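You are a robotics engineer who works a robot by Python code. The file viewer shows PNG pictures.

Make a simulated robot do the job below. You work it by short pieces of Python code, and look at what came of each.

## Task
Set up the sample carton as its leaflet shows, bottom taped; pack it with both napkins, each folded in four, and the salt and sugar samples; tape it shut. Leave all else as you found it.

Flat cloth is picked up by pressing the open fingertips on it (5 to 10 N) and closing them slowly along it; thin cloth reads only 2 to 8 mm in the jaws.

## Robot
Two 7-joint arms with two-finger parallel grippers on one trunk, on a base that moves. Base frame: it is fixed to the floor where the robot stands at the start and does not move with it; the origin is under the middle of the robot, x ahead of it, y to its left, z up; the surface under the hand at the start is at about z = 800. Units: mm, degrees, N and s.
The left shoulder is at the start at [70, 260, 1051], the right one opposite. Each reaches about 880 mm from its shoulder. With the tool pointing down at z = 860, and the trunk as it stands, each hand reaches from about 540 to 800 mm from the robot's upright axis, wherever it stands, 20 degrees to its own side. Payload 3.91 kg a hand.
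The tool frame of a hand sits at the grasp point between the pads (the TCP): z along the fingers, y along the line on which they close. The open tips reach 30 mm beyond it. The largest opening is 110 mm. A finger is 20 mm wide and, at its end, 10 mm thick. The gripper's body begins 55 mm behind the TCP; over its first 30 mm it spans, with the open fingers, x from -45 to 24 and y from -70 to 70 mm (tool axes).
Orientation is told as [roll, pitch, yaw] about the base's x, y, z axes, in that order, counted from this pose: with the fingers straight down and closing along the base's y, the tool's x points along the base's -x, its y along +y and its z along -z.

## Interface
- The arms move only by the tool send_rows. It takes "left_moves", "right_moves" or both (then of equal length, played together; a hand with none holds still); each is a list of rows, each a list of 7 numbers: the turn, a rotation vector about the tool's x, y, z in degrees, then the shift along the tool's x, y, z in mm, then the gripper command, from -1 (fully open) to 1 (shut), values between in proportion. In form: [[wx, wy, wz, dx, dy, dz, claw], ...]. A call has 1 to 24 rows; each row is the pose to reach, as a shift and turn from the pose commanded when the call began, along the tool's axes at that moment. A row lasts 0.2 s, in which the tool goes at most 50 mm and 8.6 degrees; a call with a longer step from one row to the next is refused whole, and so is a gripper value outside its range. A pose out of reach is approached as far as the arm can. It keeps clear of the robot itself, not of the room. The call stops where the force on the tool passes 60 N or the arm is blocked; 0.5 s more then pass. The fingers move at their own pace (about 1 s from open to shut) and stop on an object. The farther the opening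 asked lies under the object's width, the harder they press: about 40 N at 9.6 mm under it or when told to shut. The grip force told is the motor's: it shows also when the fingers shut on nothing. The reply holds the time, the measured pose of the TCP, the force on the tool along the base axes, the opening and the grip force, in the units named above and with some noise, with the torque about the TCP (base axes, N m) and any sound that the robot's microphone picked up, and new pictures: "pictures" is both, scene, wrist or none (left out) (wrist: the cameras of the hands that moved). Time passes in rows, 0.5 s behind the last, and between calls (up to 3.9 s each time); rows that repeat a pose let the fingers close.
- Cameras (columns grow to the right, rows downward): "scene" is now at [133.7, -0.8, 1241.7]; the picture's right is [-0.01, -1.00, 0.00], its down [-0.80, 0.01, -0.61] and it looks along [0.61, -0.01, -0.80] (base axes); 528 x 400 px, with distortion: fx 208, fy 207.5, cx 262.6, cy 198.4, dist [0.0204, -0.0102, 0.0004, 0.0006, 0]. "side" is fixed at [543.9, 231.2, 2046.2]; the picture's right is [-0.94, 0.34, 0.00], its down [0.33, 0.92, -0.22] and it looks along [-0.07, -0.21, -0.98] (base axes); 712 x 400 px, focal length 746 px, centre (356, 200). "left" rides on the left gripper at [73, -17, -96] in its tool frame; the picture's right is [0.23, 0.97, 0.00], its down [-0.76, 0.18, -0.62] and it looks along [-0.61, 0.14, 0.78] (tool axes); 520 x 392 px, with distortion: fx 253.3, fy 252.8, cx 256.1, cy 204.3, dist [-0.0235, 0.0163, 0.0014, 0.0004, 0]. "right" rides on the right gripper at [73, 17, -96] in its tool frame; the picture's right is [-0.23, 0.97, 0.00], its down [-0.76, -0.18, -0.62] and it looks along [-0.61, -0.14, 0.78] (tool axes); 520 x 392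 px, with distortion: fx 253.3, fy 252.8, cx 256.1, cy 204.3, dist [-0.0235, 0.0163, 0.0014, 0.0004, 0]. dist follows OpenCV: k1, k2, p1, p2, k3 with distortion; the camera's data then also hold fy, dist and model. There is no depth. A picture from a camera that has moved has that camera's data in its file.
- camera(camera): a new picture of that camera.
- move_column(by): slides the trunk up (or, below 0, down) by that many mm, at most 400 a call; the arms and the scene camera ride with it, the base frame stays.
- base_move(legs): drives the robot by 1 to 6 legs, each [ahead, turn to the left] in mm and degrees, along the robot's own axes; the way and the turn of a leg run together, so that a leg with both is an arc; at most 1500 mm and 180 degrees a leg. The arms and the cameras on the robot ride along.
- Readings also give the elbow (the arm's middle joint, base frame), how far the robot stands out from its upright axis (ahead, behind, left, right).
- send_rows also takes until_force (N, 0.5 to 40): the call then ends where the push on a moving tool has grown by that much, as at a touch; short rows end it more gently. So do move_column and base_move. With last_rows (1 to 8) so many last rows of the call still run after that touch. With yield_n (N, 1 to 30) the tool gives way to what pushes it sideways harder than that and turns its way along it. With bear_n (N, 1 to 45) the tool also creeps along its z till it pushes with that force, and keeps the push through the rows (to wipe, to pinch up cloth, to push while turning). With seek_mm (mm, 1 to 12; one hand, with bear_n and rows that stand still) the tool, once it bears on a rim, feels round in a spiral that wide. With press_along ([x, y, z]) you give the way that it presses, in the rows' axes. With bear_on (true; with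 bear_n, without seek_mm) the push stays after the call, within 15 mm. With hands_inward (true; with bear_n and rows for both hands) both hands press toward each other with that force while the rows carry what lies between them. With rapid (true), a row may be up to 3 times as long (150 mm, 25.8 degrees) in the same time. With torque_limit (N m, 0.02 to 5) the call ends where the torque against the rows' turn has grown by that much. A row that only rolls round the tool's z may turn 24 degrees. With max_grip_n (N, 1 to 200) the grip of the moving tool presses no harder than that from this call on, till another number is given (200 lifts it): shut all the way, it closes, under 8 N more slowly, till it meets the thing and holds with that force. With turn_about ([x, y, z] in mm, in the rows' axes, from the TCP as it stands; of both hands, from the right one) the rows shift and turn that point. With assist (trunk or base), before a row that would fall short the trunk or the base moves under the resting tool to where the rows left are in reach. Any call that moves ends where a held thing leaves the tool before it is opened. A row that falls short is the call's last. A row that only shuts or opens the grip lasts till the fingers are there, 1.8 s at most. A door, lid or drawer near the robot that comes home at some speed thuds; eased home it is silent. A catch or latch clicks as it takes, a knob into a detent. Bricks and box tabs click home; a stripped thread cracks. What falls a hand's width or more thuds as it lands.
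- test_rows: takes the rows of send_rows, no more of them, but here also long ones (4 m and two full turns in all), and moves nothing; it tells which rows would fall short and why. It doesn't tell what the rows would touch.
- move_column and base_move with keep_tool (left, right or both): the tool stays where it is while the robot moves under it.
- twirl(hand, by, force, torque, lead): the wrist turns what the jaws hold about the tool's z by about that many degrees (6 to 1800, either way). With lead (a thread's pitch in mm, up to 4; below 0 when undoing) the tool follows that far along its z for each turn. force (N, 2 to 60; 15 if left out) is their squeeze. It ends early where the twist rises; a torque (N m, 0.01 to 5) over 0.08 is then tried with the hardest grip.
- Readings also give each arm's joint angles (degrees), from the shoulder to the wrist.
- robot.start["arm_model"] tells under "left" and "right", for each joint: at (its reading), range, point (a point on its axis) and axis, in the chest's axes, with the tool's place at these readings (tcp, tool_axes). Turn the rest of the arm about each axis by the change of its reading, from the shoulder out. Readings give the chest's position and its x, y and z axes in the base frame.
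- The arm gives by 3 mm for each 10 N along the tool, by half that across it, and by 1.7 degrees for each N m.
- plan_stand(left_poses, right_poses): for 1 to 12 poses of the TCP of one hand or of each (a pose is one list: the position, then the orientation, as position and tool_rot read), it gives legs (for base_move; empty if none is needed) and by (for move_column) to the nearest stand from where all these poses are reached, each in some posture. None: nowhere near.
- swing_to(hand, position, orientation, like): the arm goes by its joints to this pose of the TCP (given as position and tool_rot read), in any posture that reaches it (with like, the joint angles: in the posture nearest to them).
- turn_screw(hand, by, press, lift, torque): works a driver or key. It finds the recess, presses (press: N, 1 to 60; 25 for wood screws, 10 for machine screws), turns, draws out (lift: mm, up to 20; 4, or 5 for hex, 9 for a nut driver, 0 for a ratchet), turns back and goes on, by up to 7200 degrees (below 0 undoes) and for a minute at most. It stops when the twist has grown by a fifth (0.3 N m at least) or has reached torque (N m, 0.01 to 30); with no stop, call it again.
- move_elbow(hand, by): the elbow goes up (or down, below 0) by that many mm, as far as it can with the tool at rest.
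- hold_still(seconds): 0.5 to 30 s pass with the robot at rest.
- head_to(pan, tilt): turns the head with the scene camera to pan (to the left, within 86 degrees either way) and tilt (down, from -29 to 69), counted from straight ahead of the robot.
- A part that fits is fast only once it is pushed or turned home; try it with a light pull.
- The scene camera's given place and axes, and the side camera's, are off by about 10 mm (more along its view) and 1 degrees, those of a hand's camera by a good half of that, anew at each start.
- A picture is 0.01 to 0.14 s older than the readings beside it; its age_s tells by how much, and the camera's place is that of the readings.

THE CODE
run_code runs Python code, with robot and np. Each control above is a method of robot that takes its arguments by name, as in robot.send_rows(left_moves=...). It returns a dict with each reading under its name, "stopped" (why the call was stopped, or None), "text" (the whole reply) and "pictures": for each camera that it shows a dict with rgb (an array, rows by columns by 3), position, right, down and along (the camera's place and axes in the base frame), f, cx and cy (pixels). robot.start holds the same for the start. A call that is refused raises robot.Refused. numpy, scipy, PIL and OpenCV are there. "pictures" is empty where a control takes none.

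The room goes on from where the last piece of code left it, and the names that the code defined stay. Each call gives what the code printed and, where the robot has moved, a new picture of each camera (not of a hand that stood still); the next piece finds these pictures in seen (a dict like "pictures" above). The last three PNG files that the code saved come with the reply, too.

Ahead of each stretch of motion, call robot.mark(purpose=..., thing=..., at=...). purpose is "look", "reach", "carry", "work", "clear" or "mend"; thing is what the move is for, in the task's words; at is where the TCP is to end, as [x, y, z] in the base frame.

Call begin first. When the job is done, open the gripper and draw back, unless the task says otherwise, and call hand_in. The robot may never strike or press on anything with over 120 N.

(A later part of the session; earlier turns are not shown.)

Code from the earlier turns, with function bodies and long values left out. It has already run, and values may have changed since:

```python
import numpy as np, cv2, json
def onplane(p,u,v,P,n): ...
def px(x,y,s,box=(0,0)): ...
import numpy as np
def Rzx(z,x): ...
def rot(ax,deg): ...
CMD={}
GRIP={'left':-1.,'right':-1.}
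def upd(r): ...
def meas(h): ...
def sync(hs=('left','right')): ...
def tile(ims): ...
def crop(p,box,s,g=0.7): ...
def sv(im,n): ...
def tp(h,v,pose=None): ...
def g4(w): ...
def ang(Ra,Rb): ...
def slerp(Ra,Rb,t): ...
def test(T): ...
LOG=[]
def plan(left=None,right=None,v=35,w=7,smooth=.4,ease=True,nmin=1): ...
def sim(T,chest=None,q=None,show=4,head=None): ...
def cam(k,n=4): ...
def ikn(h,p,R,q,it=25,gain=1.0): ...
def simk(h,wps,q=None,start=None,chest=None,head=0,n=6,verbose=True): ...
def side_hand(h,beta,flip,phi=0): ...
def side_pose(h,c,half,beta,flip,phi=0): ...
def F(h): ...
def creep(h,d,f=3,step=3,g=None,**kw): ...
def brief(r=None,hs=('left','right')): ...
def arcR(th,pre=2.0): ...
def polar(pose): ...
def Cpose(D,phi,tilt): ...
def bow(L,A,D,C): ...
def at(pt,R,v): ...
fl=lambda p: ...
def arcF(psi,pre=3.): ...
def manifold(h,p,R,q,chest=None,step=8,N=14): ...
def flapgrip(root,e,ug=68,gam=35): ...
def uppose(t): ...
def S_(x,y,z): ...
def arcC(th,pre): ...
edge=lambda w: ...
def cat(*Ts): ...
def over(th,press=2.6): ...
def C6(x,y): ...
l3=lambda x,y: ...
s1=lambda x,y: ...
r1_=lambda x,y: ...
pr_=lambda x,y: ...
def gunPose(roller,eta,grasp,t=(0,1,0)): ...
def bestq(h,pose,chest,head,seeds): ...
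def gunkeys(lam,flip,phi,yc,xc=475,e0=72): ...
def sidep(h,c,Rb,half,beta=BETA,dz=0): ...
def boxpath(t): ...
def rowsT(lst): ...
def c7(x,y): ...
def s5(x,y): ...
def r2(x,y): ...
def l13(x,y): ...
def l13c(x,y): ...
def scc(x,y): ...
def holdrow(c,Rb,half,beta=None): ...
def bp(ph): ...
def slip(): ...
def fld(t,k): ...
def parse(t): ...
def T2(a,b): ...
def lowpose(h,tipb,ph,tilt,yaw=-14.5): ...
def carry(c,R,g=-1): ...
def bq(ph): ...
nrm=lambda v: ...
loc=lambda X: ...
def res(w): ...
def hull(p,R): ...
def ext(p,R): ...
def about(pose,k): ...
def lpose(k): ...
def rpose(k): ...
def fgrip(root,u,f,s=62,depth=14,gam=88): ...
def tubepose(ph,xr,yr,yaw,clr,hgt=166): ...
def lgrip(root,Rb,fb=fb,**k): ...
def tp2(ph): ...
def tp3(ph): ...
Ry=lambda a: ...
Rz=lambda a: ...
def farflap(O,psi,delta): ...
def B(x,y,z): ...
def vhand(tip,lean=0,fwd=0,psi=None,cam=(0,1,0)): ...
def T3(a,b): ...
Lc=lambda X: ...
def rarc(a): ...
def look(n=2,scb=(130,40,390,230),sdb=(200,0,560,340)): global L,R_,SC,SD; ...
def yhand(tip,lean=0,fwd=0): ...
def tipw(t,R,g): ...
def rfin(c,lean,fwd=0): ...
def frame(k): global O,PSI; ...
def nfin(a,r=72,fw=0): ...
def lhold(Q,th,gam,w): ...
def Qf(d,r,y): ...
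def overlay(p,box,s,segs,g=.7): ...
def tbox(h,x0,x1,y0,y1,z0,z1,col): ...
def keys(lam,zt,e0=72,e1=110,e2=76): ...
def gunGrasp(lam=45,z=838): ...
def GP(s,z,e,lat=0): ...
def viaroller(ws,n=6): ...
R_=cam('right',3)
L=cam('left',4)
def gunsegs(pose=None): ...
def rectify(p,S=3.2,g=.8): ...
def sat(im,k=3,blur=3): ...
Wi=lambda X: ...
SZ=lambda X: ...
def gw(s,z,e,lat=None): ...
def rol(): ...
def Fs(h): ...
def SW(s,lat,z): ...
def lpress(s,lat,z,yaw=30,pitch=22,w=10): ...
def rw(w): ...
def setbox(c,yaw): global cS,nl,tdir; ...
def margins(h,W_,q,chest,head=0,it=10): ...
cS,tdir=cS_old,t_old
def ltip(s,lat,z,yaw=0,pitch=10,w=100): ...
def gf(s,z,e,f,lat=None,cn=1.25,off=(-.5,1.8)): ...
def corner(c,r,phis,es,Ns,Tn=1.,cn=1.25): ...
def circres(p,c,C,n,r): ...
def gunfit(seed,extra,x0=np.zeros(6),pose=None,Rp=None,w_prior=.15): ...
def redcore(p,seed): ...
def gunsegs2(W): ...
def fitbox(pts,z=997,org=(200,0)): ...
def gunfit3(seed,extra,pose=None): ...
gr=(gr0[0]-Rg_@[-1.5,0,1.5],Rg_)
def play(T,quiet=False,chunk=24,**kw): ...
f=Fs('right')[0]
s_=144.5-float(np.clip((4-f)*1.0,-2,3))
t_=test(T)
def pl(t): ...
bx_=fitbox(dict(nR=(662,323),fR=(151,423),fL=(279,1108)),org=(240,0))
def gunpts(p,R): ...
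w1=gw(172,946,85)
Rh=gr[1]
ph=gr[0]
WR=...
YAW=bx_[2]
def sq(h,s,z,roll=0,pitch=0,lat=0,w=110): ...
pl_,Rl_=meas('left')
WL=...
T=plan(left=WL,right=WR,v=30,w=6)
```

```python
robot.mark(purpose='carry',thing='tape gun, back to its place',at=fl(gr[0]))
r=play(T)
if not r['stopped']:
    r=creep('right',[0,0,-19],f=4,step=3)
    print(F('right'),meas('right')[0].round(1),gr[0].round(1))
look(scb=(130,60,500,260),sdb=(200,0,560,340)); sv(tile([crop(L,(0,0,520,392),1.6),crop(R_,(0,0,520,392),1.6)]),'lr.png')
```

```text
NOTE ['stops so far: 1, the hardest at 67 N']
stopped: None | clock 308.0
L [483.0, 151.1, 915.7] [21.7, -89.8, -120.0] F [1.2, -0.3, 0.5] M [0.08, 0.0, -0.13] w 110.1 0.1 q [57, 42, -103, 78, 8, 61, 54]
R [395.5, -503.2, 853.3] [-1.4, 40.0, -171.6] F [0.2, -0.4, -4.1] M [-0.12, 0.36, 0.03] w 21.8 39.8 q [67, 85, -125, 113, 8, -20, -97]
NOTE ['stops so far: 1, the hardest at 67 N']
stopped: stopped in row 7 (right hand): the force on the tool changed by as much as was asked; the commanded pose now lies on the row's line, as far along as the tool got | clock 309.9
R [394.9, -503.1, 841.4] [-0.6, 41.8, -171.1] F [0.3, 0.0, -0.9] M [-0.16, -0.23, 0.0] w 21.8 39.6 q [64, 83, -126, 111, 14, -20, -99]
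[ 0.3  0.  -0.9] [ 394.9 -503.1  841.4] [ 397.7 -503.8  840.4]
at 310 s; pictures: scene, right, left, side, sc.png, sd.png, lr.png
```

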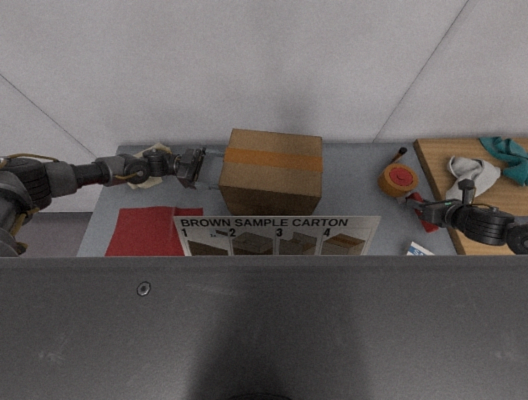

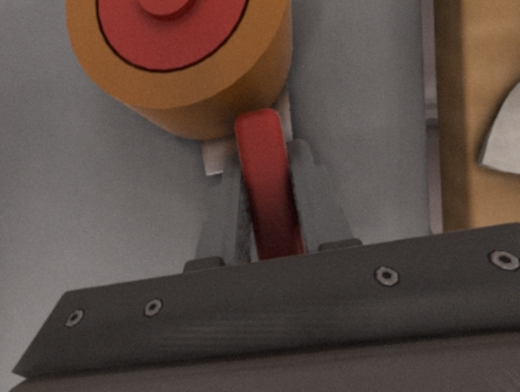

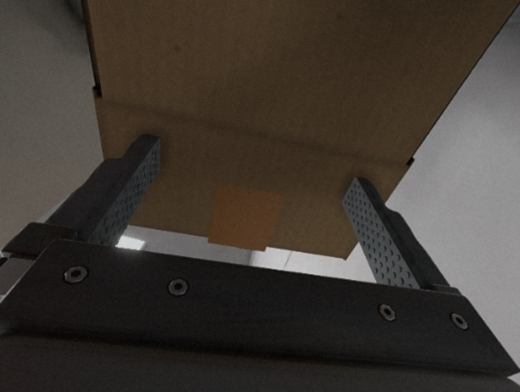

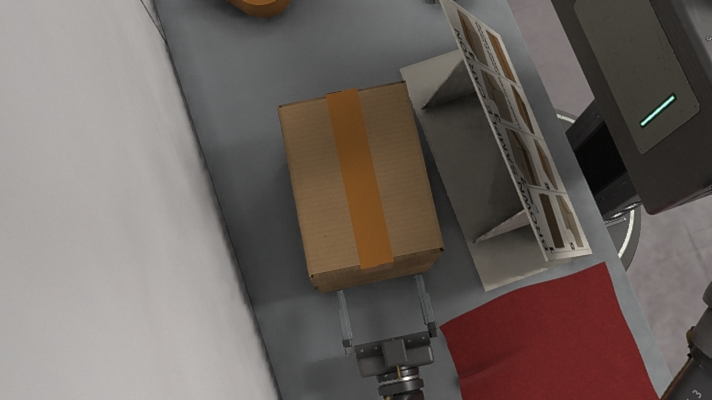

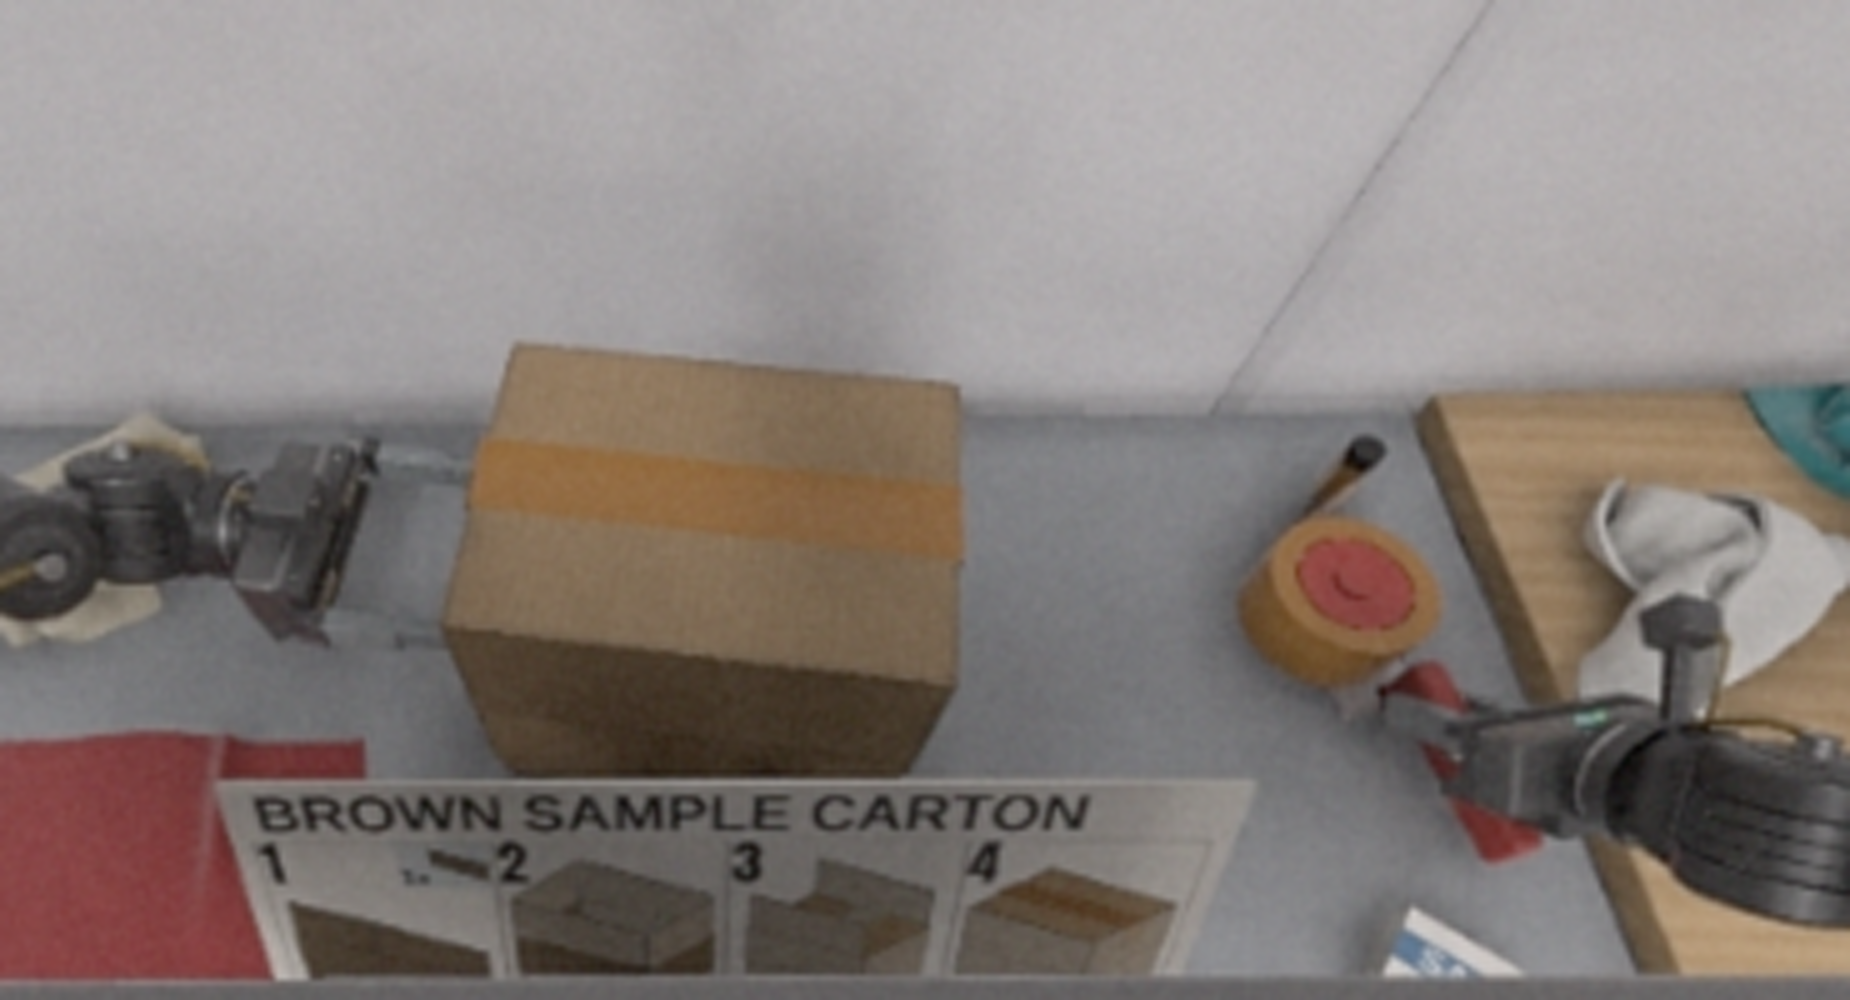

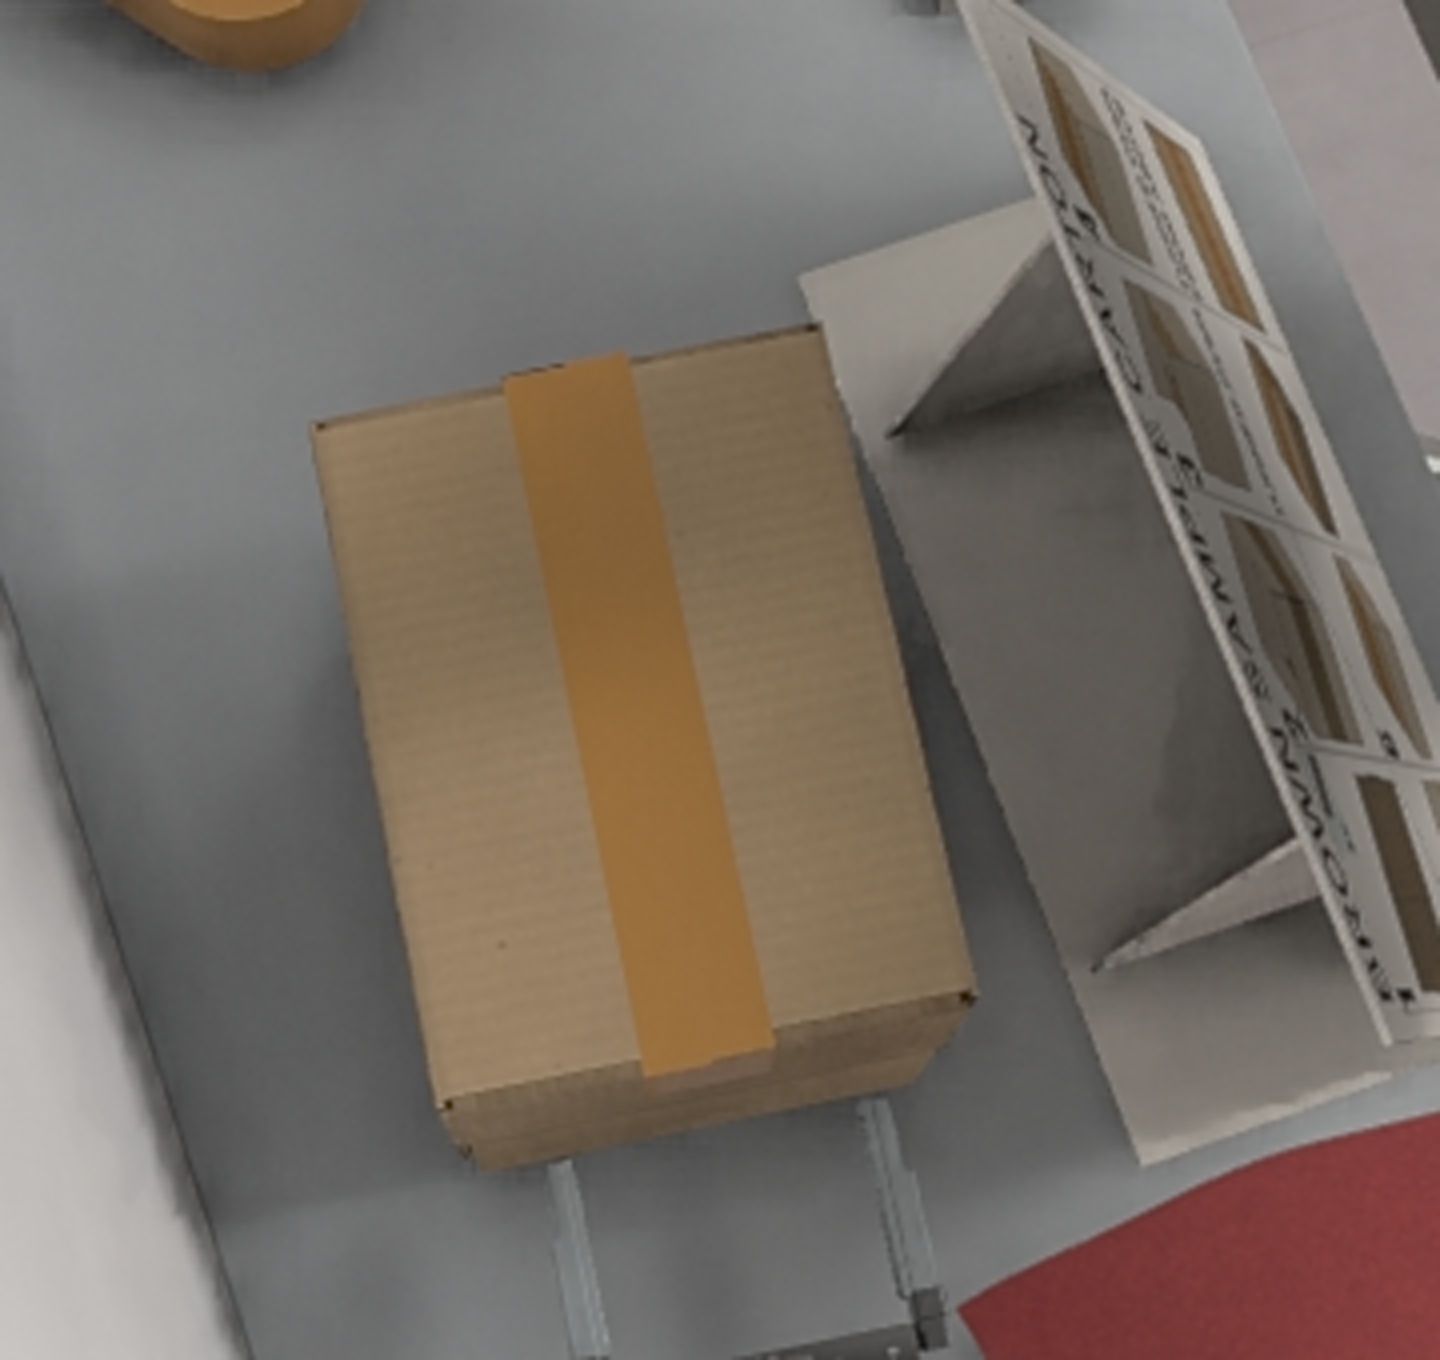

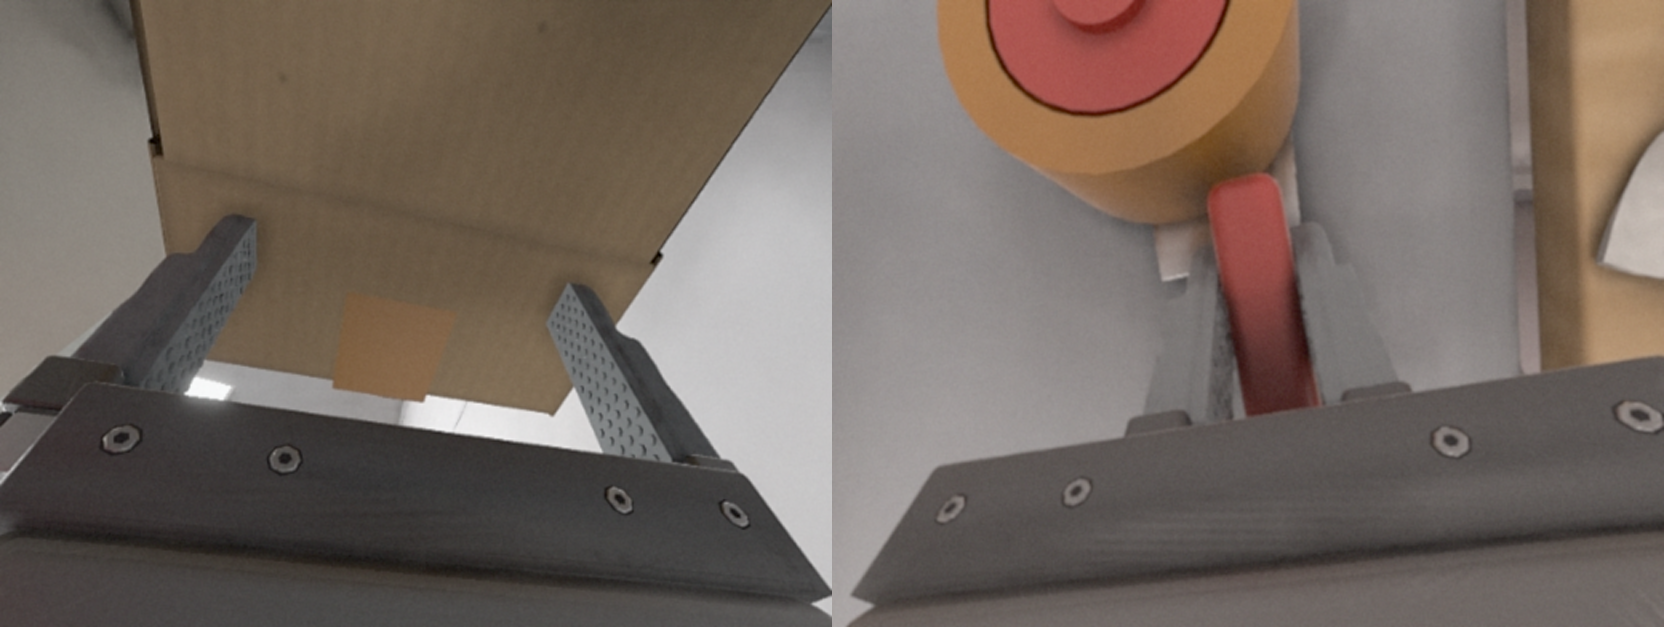

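```python
bx_=fitbox(dict(nR=(822,323),fR=(311,423),fL=(439,1108),nL=(976,997))); setbox(bx_[:2],bx_[2]); YAW=bx_[2]
p,R=CMD['right']; GHOME=(p.copy(),R.copy())
fin=sq('right',160,917); pre=sq('right',185,965,0,18)
Topen={'right':[(p+[0,0,-1],R,g4(50))]*2}
WR=[(p+[0,0,60],R,g4(55)),(p+[10,40,130],slerp(R,pre[1],.2),g4(80)),(np.array([415,-330,1000.]),slerp(R,pre[1],.7),-1),pre,fin]
T=plan(right=WR,v=35,w=8); print(len(T['right'])); sim(T,show=2)
for i,(p_,R_2,g) in enumerate(T['right']):
    if i%3==0: print(i,ext(p_,R_2))
r=test(T)
```

```text
box [457.1 -26.4  -8.3] res [-0.2 -0.5  0.4 -0.9  0.2  0.2 -0.5  1.2]
24
r 0 0.0 [65, 85, -125, 112, 12, -20, -99] el [ 115. -635. 1238.] j5 [ 223. -559. 1045.] j6 [ 270. -525.  994.]
r 2 0.0 [71, 91, -120, 119, 0, -22, -98] el [  80. -639. 1258.] j5 [ 225. -558. 1094.] j6 [ 271. -521. 1043.]
r 4 0.0 [80, 93, -110, 123, -27, -18, -72] el [  79. -640. 1266.] j5 [ 265. -549. 1157.] j6 [ 298. -514. 1097.]
r 6 0.0 [85, 89, -104, 124, -45, -10, -49] el [ 105. -638. 1268.] j5 [ 301. -530. 1201.] j6 [ 326. -498. 1135.]
r 8 0.0 [87, 85, -102, 122, -50, 0, -33] el [ 129. -635. 1269.] j5 [ 327. -523. 1215.] j6 [ 350. -495. 1146.]
r 10 0.0 [87, 82, -101, 119, -51, 9, -18] el [ 151. -631. 1269.] j5 [ 348. -516. 1216.] j6 [ 371. -489. 1148.]
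r 12 0.0 [86, 79, -101, 117, -48, 17, -5] el [ 168. -627. 1266.] j5 [ 363. -512. 1209.] j6 [ 388. -482. 1142.]
r 14 0.0 [83, 78, -101, 115, -42, 25, 9] el [ 179. -624. 1259.] j5 [ 372. -509. 1191.] j6 [ 399. -477. 1127.]
r 16 0.0 [78, 75, -101, 114, -32, 29, 23] el [ 192. -619. 1246.] j5 [ 375. -499. 1162.] j6 [ 405. -460. 1102.]
r 18 0.0 [70, 72, -101, 113, -20, 30, 37] el [ 204. -612. 1224.] j5 [ 372. -486. 1120.] j6 [ 406. -441. 1068.]
r 20 0.0 [62, 69, -100, 111, -7, 31, 50] el [ 211. -603. 1196.] j5 [ 361. -473. 1071.] j6 [ 400. -422. 1027.]
r 22 0.0 [48, 60, -98, 99, 11, 43, 50] el [ 227. -573. 1132.] j5 [ 354. -454.  975.] j6 [ 402. -406.  938.]
r 23 0.0 [45, 58, -97, 95, 15, 47, 51] el [ 229. -564. 1115.] j5 [ 351. -449.  953.] j6 [ 402. -402.  917.]
right worst 0.0
0 (array([ 230., -584.,  823.]), array([ 432., -434., 1024.]))
3 (array([ 244., -573.,  884.]), array([ 431., -423., 1102.]))
6 (array([ 279., -553.,  917.]), array([ 465., -379., 1166.]))
9 (array([ 303., -549.,  924.]), array([ 489., -346., 1171.]))
12 (array([ 325., -533.,  931.]), array([ 496., -310., 1180.]))
15 (array([ 340., -509.,  943.]), array([ 487., -280., 1163.]))
18 (array([ 344., -461.,  927.]), array([ 490., -239., 1115.]))
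21 (array([ 346., -426.,  864.]), array([ 497., -186., 1023.]))
TEST 24 rows: every row is in reach
at 310 s; pictures: scene, side
```

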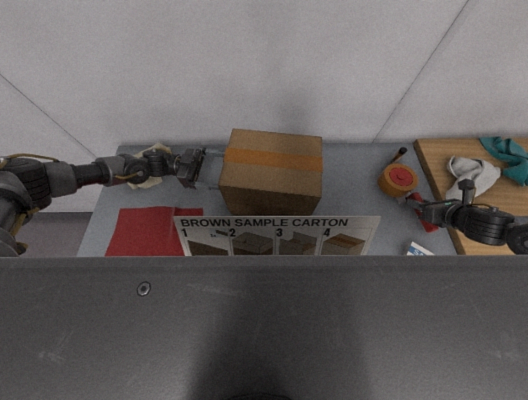

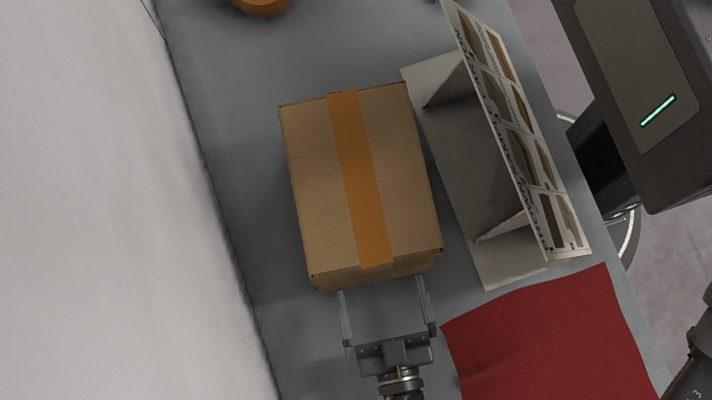

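```python
robot.mark(purpose='clear',thing='tape gun',at=fl(p+[0,0,60]))
r=play(Topen)
robot.mark(purpose='reach',thing='carton, to turn it over',at=fl(fin[0]))
r=play(T)
look(scb=(130,60,500,260),sdb=(200,0,560,340)); sv(crop(R_,(0,0,520,392),2.5),'r.png')
```

```text
NOTE ['stops so far: 1, the hardest at 67 N']
stopped: None | clock 310.9
R [394.7, -503.2, 839.9] [-0.6, 40.7, -171.1] F [0.1, -0.1, 0.1] M [0.0, 0.02, 0.0] w 49.8 0.0 q [64, 83, -125, 111, 12, -20, -98]
NOTE ['stops so far: 1, the hardest at 67 N']
stopped: None | clock 316.3
R [431.3, -213.7, 915.2] [65.2, -88.6, 16.8] F [0.5, -0.1, 0.2] M [-0.08, 0.03, 0.04] w 108.3 0.1 q [44, 58, -93, 95, 11, 46, 50]
at 316 s; pictures: scene, right, left, side, sc.png, sd.png, r.png
```

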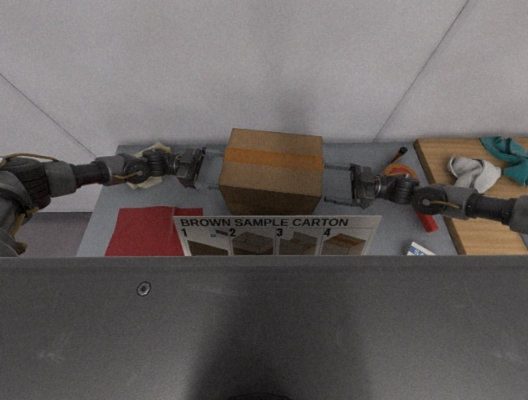

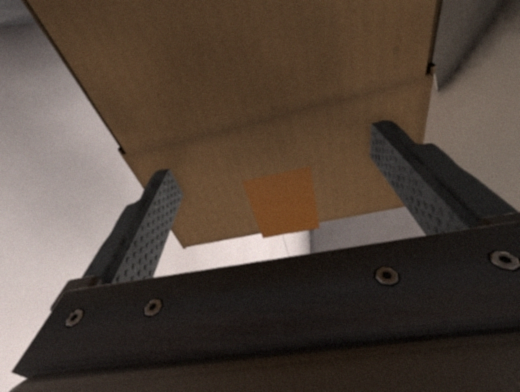

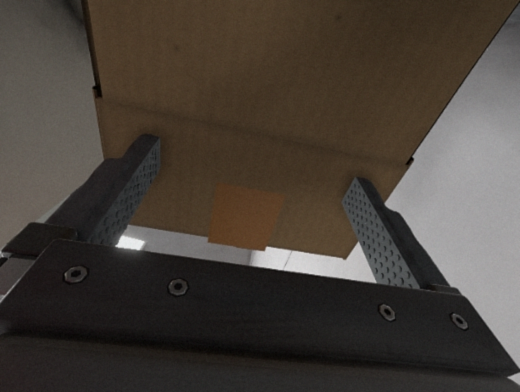

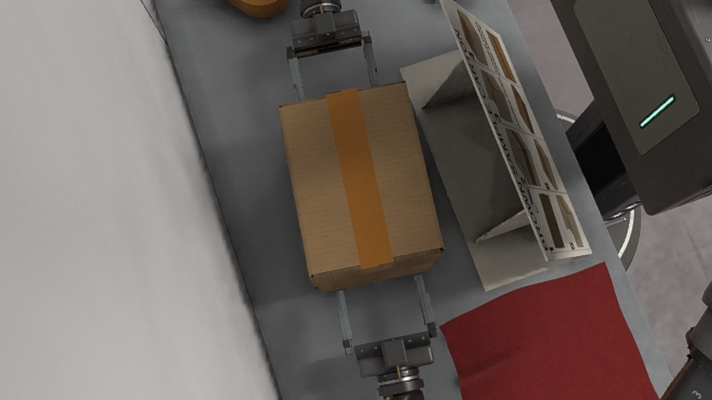

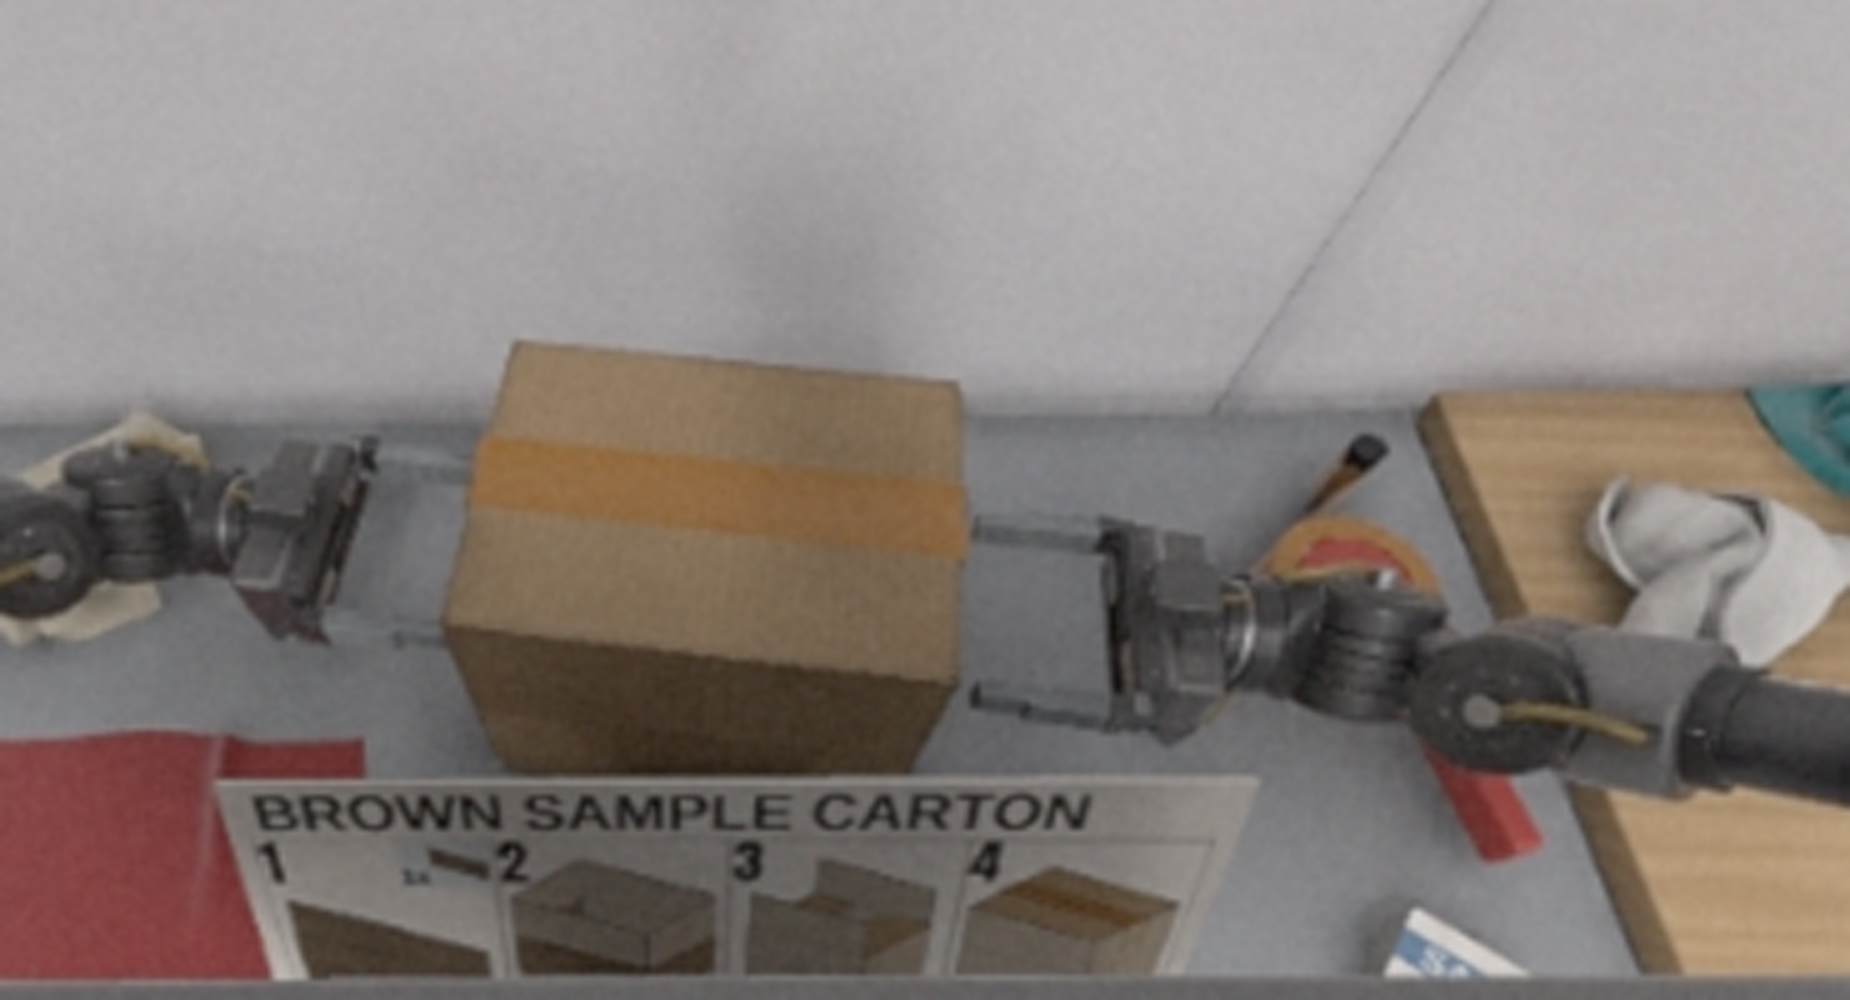

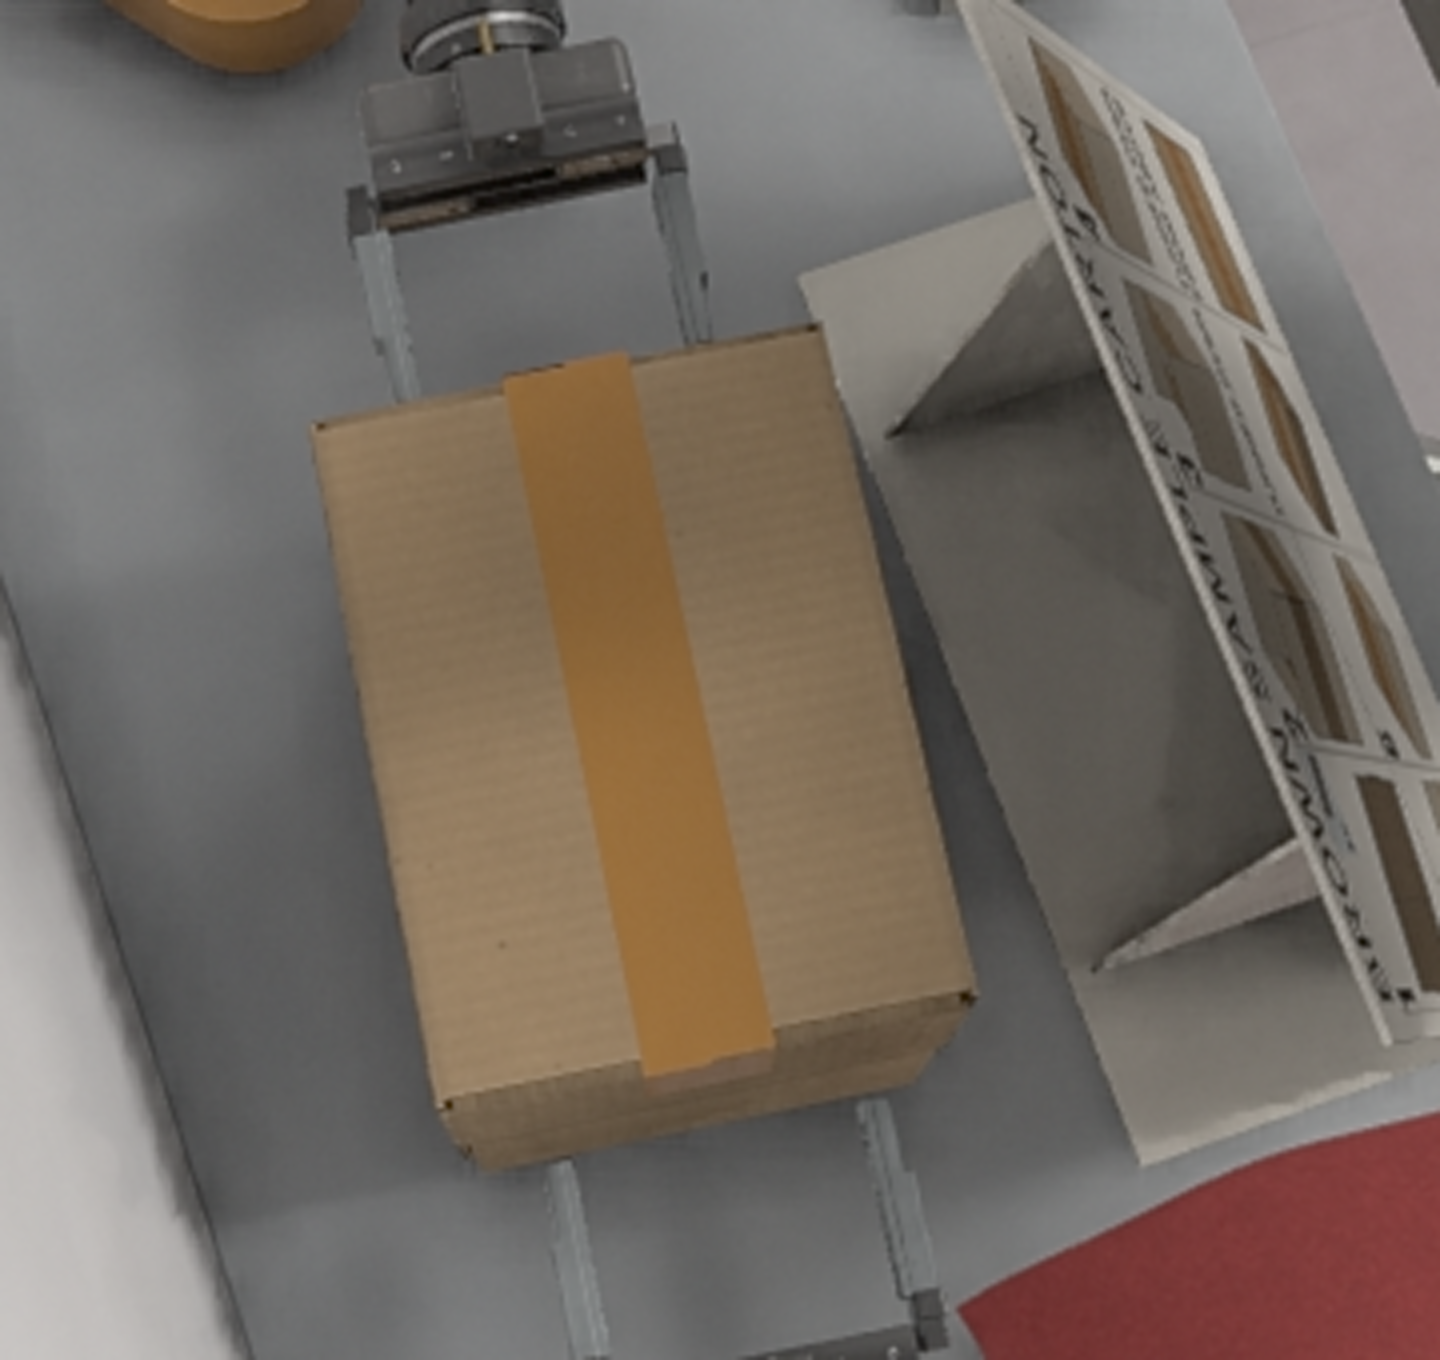

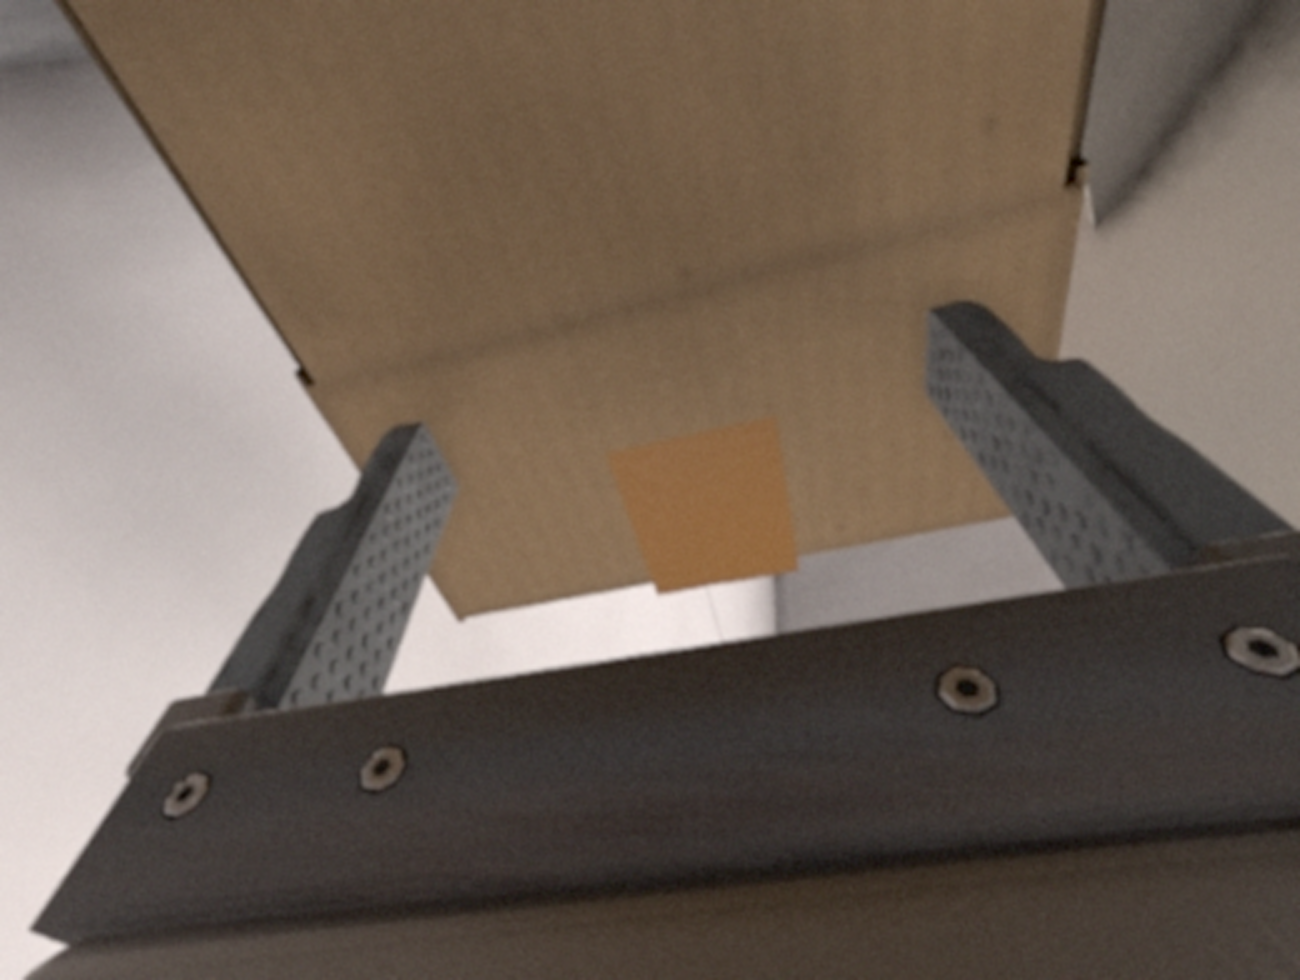

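```python
for x,y in((462,619),(305,383),(1082,185),(608,455),(777,418)):
    print('R',SZ(onplane(R_,*px(x,y,2.5),SW(133,0,0),tdir)))
for x,y in((553,414),(152,152),(657,265),(347,295),(456,312)):
    print('L',SZ(onplane(L,*px(x,y,1.6),SW(-133,0,0),tdir)))
for h in('left','right'):
    print(h,SZ(tp(h,[0,55,30])),SZ(tp(h,[0,-55,30])),'cmd',SZ(CMD[h][0]+CMD[h][1]@[0,0,30]),ang(meas(h)[1],CMD[h][1]))
ZA=919
def flippose(h,th,c,yaw,half,pitch=0):
    t=Rz(yaw)@[0,-1.,0]; sg=1 if h=='left' else -1
    R=rot(t,th)@Rzx(sg*t,[0,0,-1]); tip=np.array(c,float)-sg*half*t
    if pitch:
        up=np.array([0,0,1.]); e=tip+10*up; Rp=rot(np.cross(up,sg*t),pitch); R=Rp@R; tip=e+Rp@(tip-e)
    return tip-R@[0,0,30],R,-1
def lowest(th,za=ZA):
    a=np.radians(th); P_=np.array([[x,z-za] for x in(-99,99) for z in(800,1000)]); return (P_[:,0]*np.sin(a)+P_[:,1]*np.cos(a)).min()
for sgn_ in(1,-1):
    W={h:[flippose(h,sgn_*th,[460,-30,990],YAW,131) for th in(0,45,90,135,180)] for h in('left','right')}
    print(sgn_,'camera at 90:',W['left'][2][1][:,0].round(2))
    for h in W: simk(h,W[h])
print([round(lowest(t)) for t in range(0,181,15)])
```

```text
R [133.   92.7 990.4]
R [133.   92.6 896.6]
R [133.  -94.4 900.1]
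R [133.   23.8 939.2]
R [133.  -23.4 940. ]
L [-133.    95.   994.4]
L [-133.   -93.7  898.1]
L [-133.    96.1  900.1]
L [-133.   -23.3  941.2]
L [-133.    23.8  940. ]
left [-150.1   54.7  915.9] [-149.9  -55.3  915.7] cmd [-149.7   -0.2  915.7] 0.011866491614771194
right [159.3 -53.6 916.1] [158.7  56.3 913.7] cmd [160.   0. 917.] 1.4305410164363914
1 camera at 90: [ 1.  -0.1 -0. ]
  l 1 err 0 marg 49 [46, 44, -65, 89, -34, 50, 39] el [ 291.  501. 1083.] j5 [ 481.  372. 1036.] j6 [511. 317. 990.]
  l 2 err 0 marg 49 [46, 44, -65, 89, -34, 50, -6] el [ 291.  500. 1083.] j5 [ 481.  372. 1036.] j6 [511. 317. 990.]
  l 3 err 0 marg 49 [46, 44, -65, 89, -34, 50, -51] el [ 291.  500. 1083.] j5 [ 481.  372. 1036.] j6 [510. 317. 990.]
  l 4 err 0 marg 49 [49, 45, -72, 90, -27, 51, -92] el [ 295.  506. 1096.] j5 [ 477.  372. 1034.] j6 [510. 317. 990.]
  l 5 err 0 marg 47 [60, 46, -95, 91, -2, 52, -125] el [ 315.  512. 1134.] j5 [ 468.  372. 1025.] j6 [511. 317. 990.]
  r 1 err 0 marg 37 [20, 54, -42, 107, -27, 36, 42] el [ 173. -555. 1061.] j5 [ 370. -435. 1024.] j6 [ 409. -377.  990.]
  r 2 err 0 marg 37 [20, 54, -41, 107, -28, 36, -3] el [ 172. -555. 1061.] j5 [ 370. -435. 1024.] j6 [ 409. -377.  990.]
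  r 3 err 0 marg 37 [20, 54, -42, 107, -27, 36, -48] el [ 173. -556. 1062.] j5 [ 370. -435. 1024.] j6 [ 409. -377.  990.]
  r 4 err 0 marg 37 [29, 59, -59, 107, -13, 37, -89] el [ 191. -570. 1094.] j5 [ 367. -433. 1022.] j6 [ 409. -377.  990.]
  r 5 err 0 marg 36 [45, 61, -85, 108, 4, 38, -128] el [ 220. -578. 1133.] j5 [ 364. -433. 1019.] j6 [ 409. -377.  990.]
-1 camera at 90: [-1.   0.1 -0. ]
  l 1 err 0 marg 49 [46, 44, -65, 89, -34, 50, 39] el [ 291.  501. 1083.] j5 [ 481.  372. 1036.] j6 [511. 317. 990.]
  l 2 err 0 marg 47 [45, 43, -63, 89, -37, 50, 83] el [ 289.  498. 1079.] j5 [ 482.  372. 1037.] j6 [511. 317. 990.]
  l 3 err 0 marg 35 [41, 40, -52, 87, -49, 47, 122] el [ 284.  486. 1059.] j5 [ 489.  374. 1038.] j6 [511. 317. 990.]
  l 4 err 0 marg 12 [37, 36, -40, 85, -63, 43, 160] el [ 280.  464. 1035.] j5 [ 497.  377. 1038.] j6 [511. 317. 990.]
  l 5 err 52 marg 3 [54, 28, -64, 54, -81, 67, 169] el [ 358.  412. 1082.] j5 [ 575.  353. 1016.] j6 [558. 318. 949.]
  r 1 err 0 marg 37 [20, 54, -42, 107, -27, 36, 42] el [ 173. -555. 1061.] j5 [ 370. -435. 1024.] j6 [ 409. -377.  990.]
  r 2 err 0 marg 37 [17, 52, -35, 107, -34, 36, 85] el [ 166. -546. 1047.] j5 [ 371. -436. 1024.] j6 [ 409. -377.  990.]
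  r 3 err 0 marg 37 [12, 45, -22, 106, -47, 33, 126] el [ 157. -522. 1016.] j5 [ 375. -438. 1024.] j6 [ 409. -377.  990.]
  r 4 err 0 marg 5 [10, 38, -10, 104, -61, 30, 167] el [ 153. -489.  986.] j5 [ 379. -441. 1023.] j6 [ 409. -377.  990.]
  r 5 err 83 marg 3 [25, 35, -25, 72, -81, 51, 169] el [ 232. -465. 1002.] j5 [ 462. -450.  964.] j6 [ 462. -391.  914.]
[-119, -141, -153, -154, -145, -126, -99, -117, -126, -127, -120, -104, -81]
at 316 s; pictures: none, as the robot has not moved
```

```python
sync(['right']); sync(['left'])
robot.mark(purpose='reach',thing='carton, held between both hands',at=fl(flippose('left',0,SW(0,0,ZA),YAW,130)[0]))
HALF=130.5
W={h:[flippose(h,0,SW(0,0,ZA),YAW,141),flippose(h,0,SW(0,0,ZA),YAW,HALF)] for h in('left','right')}
r=play(plan(**W,v=5,w=2)); print(Fs('left'),Fs('right'))
f=(Fs('right')[0]-Fs('left')[0])/2; print('squeeze',f)
for h in('left','right'): print(h,SZ(tp(h,[0,55,30])),SZ(tp(h,[0,-55,30])))
```

```text
NOTE ['stops so far: 1, the hardest at 67 N']
stopped: None | clock 318.2
L [481.1, 135.3, 918.8] [28.5, -89.7, -126.5] F [2.9, 6.7, 0.9] M [-0.03, 0.03, -0.09] w 110.1 0.0 q [57, 42, -102, 80, 7, 58, 54]
R [433.1, -188.1, 918.4] [112.3, -89.8, -30.4] F [-1.9, -7.7, 1.4] M [-0.03, 0.07, 0.36] w 108.5 0.1 q [44, 56, -93, 97, 10, 43, 49]
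[-7.   1.9  0.9] [ 7.9 -0.8  1.4]
squeeze 7.45
left [-133.8   55.6  918.8] [-133.2  -54.4  918.5]
right [133.6 -55.5 918.6] [133.2  54.5 918.3]
at 318 s; pictures: scene, right, left, side
```

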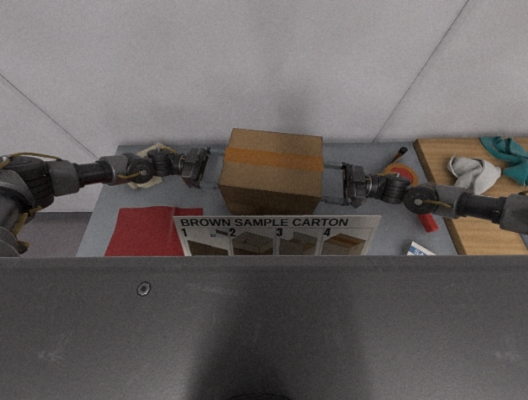

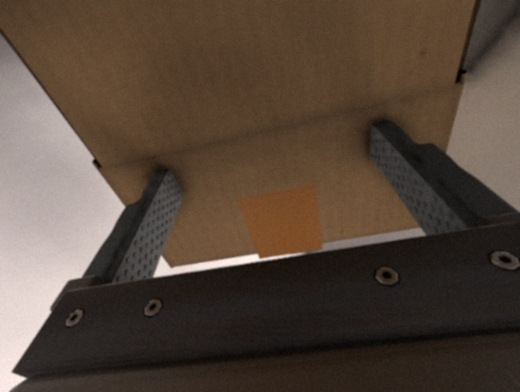

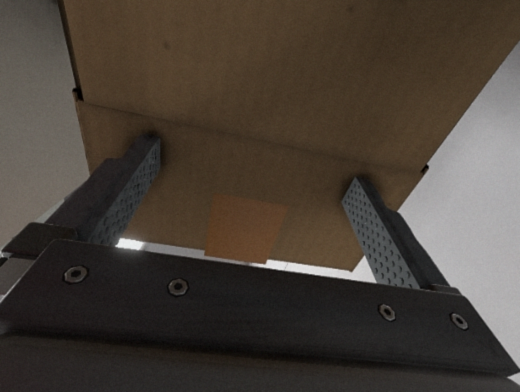

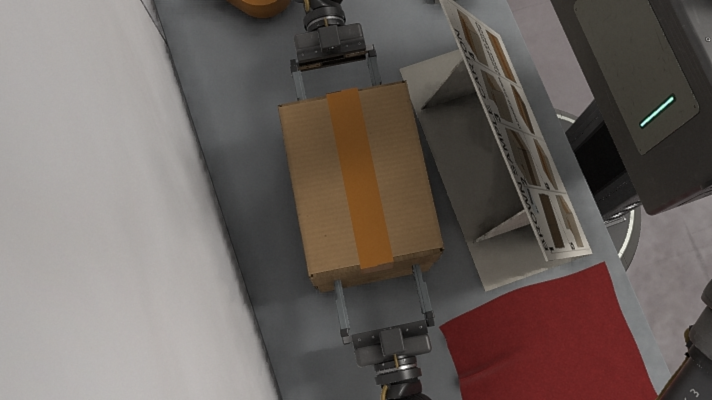

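```python
HALF=125.5; C0=SW(0,0,ZA); YAW0=YAW
def tapec(p):
    im=p['rgb'].astype(float); m=((im[...,0]>1.45*im[...,1])&(im[...,1]>1.5*im[...,2])); m[:120]=0; m[290:]=0; m[:,:185]=0; m[:,345:]=0
    v,u=np.nonzero(m); return (round(u.mean(),1),round(v.mean(),1),len(u)) if len(u) else None
robot.mark(purpose='carry',thing='carton, turned right side up',at=fl(flippose('left',180,[455,-55,883],-12,HALF)[0]))
r=play(plan(**{h:[flippose(h,0,C0,YAW0,HALF)] for h in('left','right')},v=3,w=2)); print(Fs('left'),Fs('right'))
LA,RA=cam('left',2),cam('right',2)
def fpath(th):
    f=th/180; c=C0*(1-f)+np.array([455,-55,0])*f; c[2]=np.interp(th,[0,15,30,45,90,135,165,180],[ZA+22,968,980,982,965,955,930,912])
    return c,YAW0+(-12-YAW0)*f
def fway(ths): return {h:[flippose(h,t,*fpath(t),HALF) for t in ths] for h in('left','right')}
r=play(plan(**fway([0,15,30,45]),v=14,w=5)); print(Fs('left'),Fs('right'))
look(scb=(130,60,430,230)); sv(np.vstack([tile([crop(LA,(0,0,520,300),1.5),crop(RA,(0,0,520,300),1.5)]),tile([crop(L,(0,0,520,300),1.5),crop(R_,(0,0,520,300),1.5)])]),'lr.png')
```

```text
NOTE ['stops so far: 1, the hardest at 67 N']
stopped: None | clock 319.1
L [481.8, 135.2, 918.8] [26.9, -89.7, -124.9] F [4.1, 17.9, 1.9] M [-0.09, 0.05, -0.22] w 110.1 0.0 q [57, 41, -102, 80, 7, 58, 54]
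R [433.8, -188.1, 918.5] [59.9, -89.8, 22.0] F [-3.6, -19.1, 0.7] M [0.02, 0.09, 0.51] w 108.5 0.1 q [44, 56, -93, 97, 10, 43, 49]
[-18.3   1.5   1.9] [19.4 -0.8  0.7]
NOTE ['stops so far: 1, the hardest at 67 N']
stopped: None | clock 322.1
L [484.0, 127.6, 981.0] [90.0, -45.0, 171.1] F [4.7, 18.3, 0.0] M [-0.09, 0.06, -0.07] w 110.1 0.1 q [67, 44, -111, 89, 16, 53, 18]
R [431.1, -194.9, 980.6] [-89.6, -45.2, 170.4] F [-3.1, -18.5, -1.4] M [-0.13, 0.01, 0.17] w 108.5 0.6 q [52, 62, -98, 107, 13, 37, 9]
[-18.8   2.    0. ] [18.8 -0.4 -1.4]
at 322 s; pictures: scene, right, left, side, sc.png, sd.png, lr.png
```

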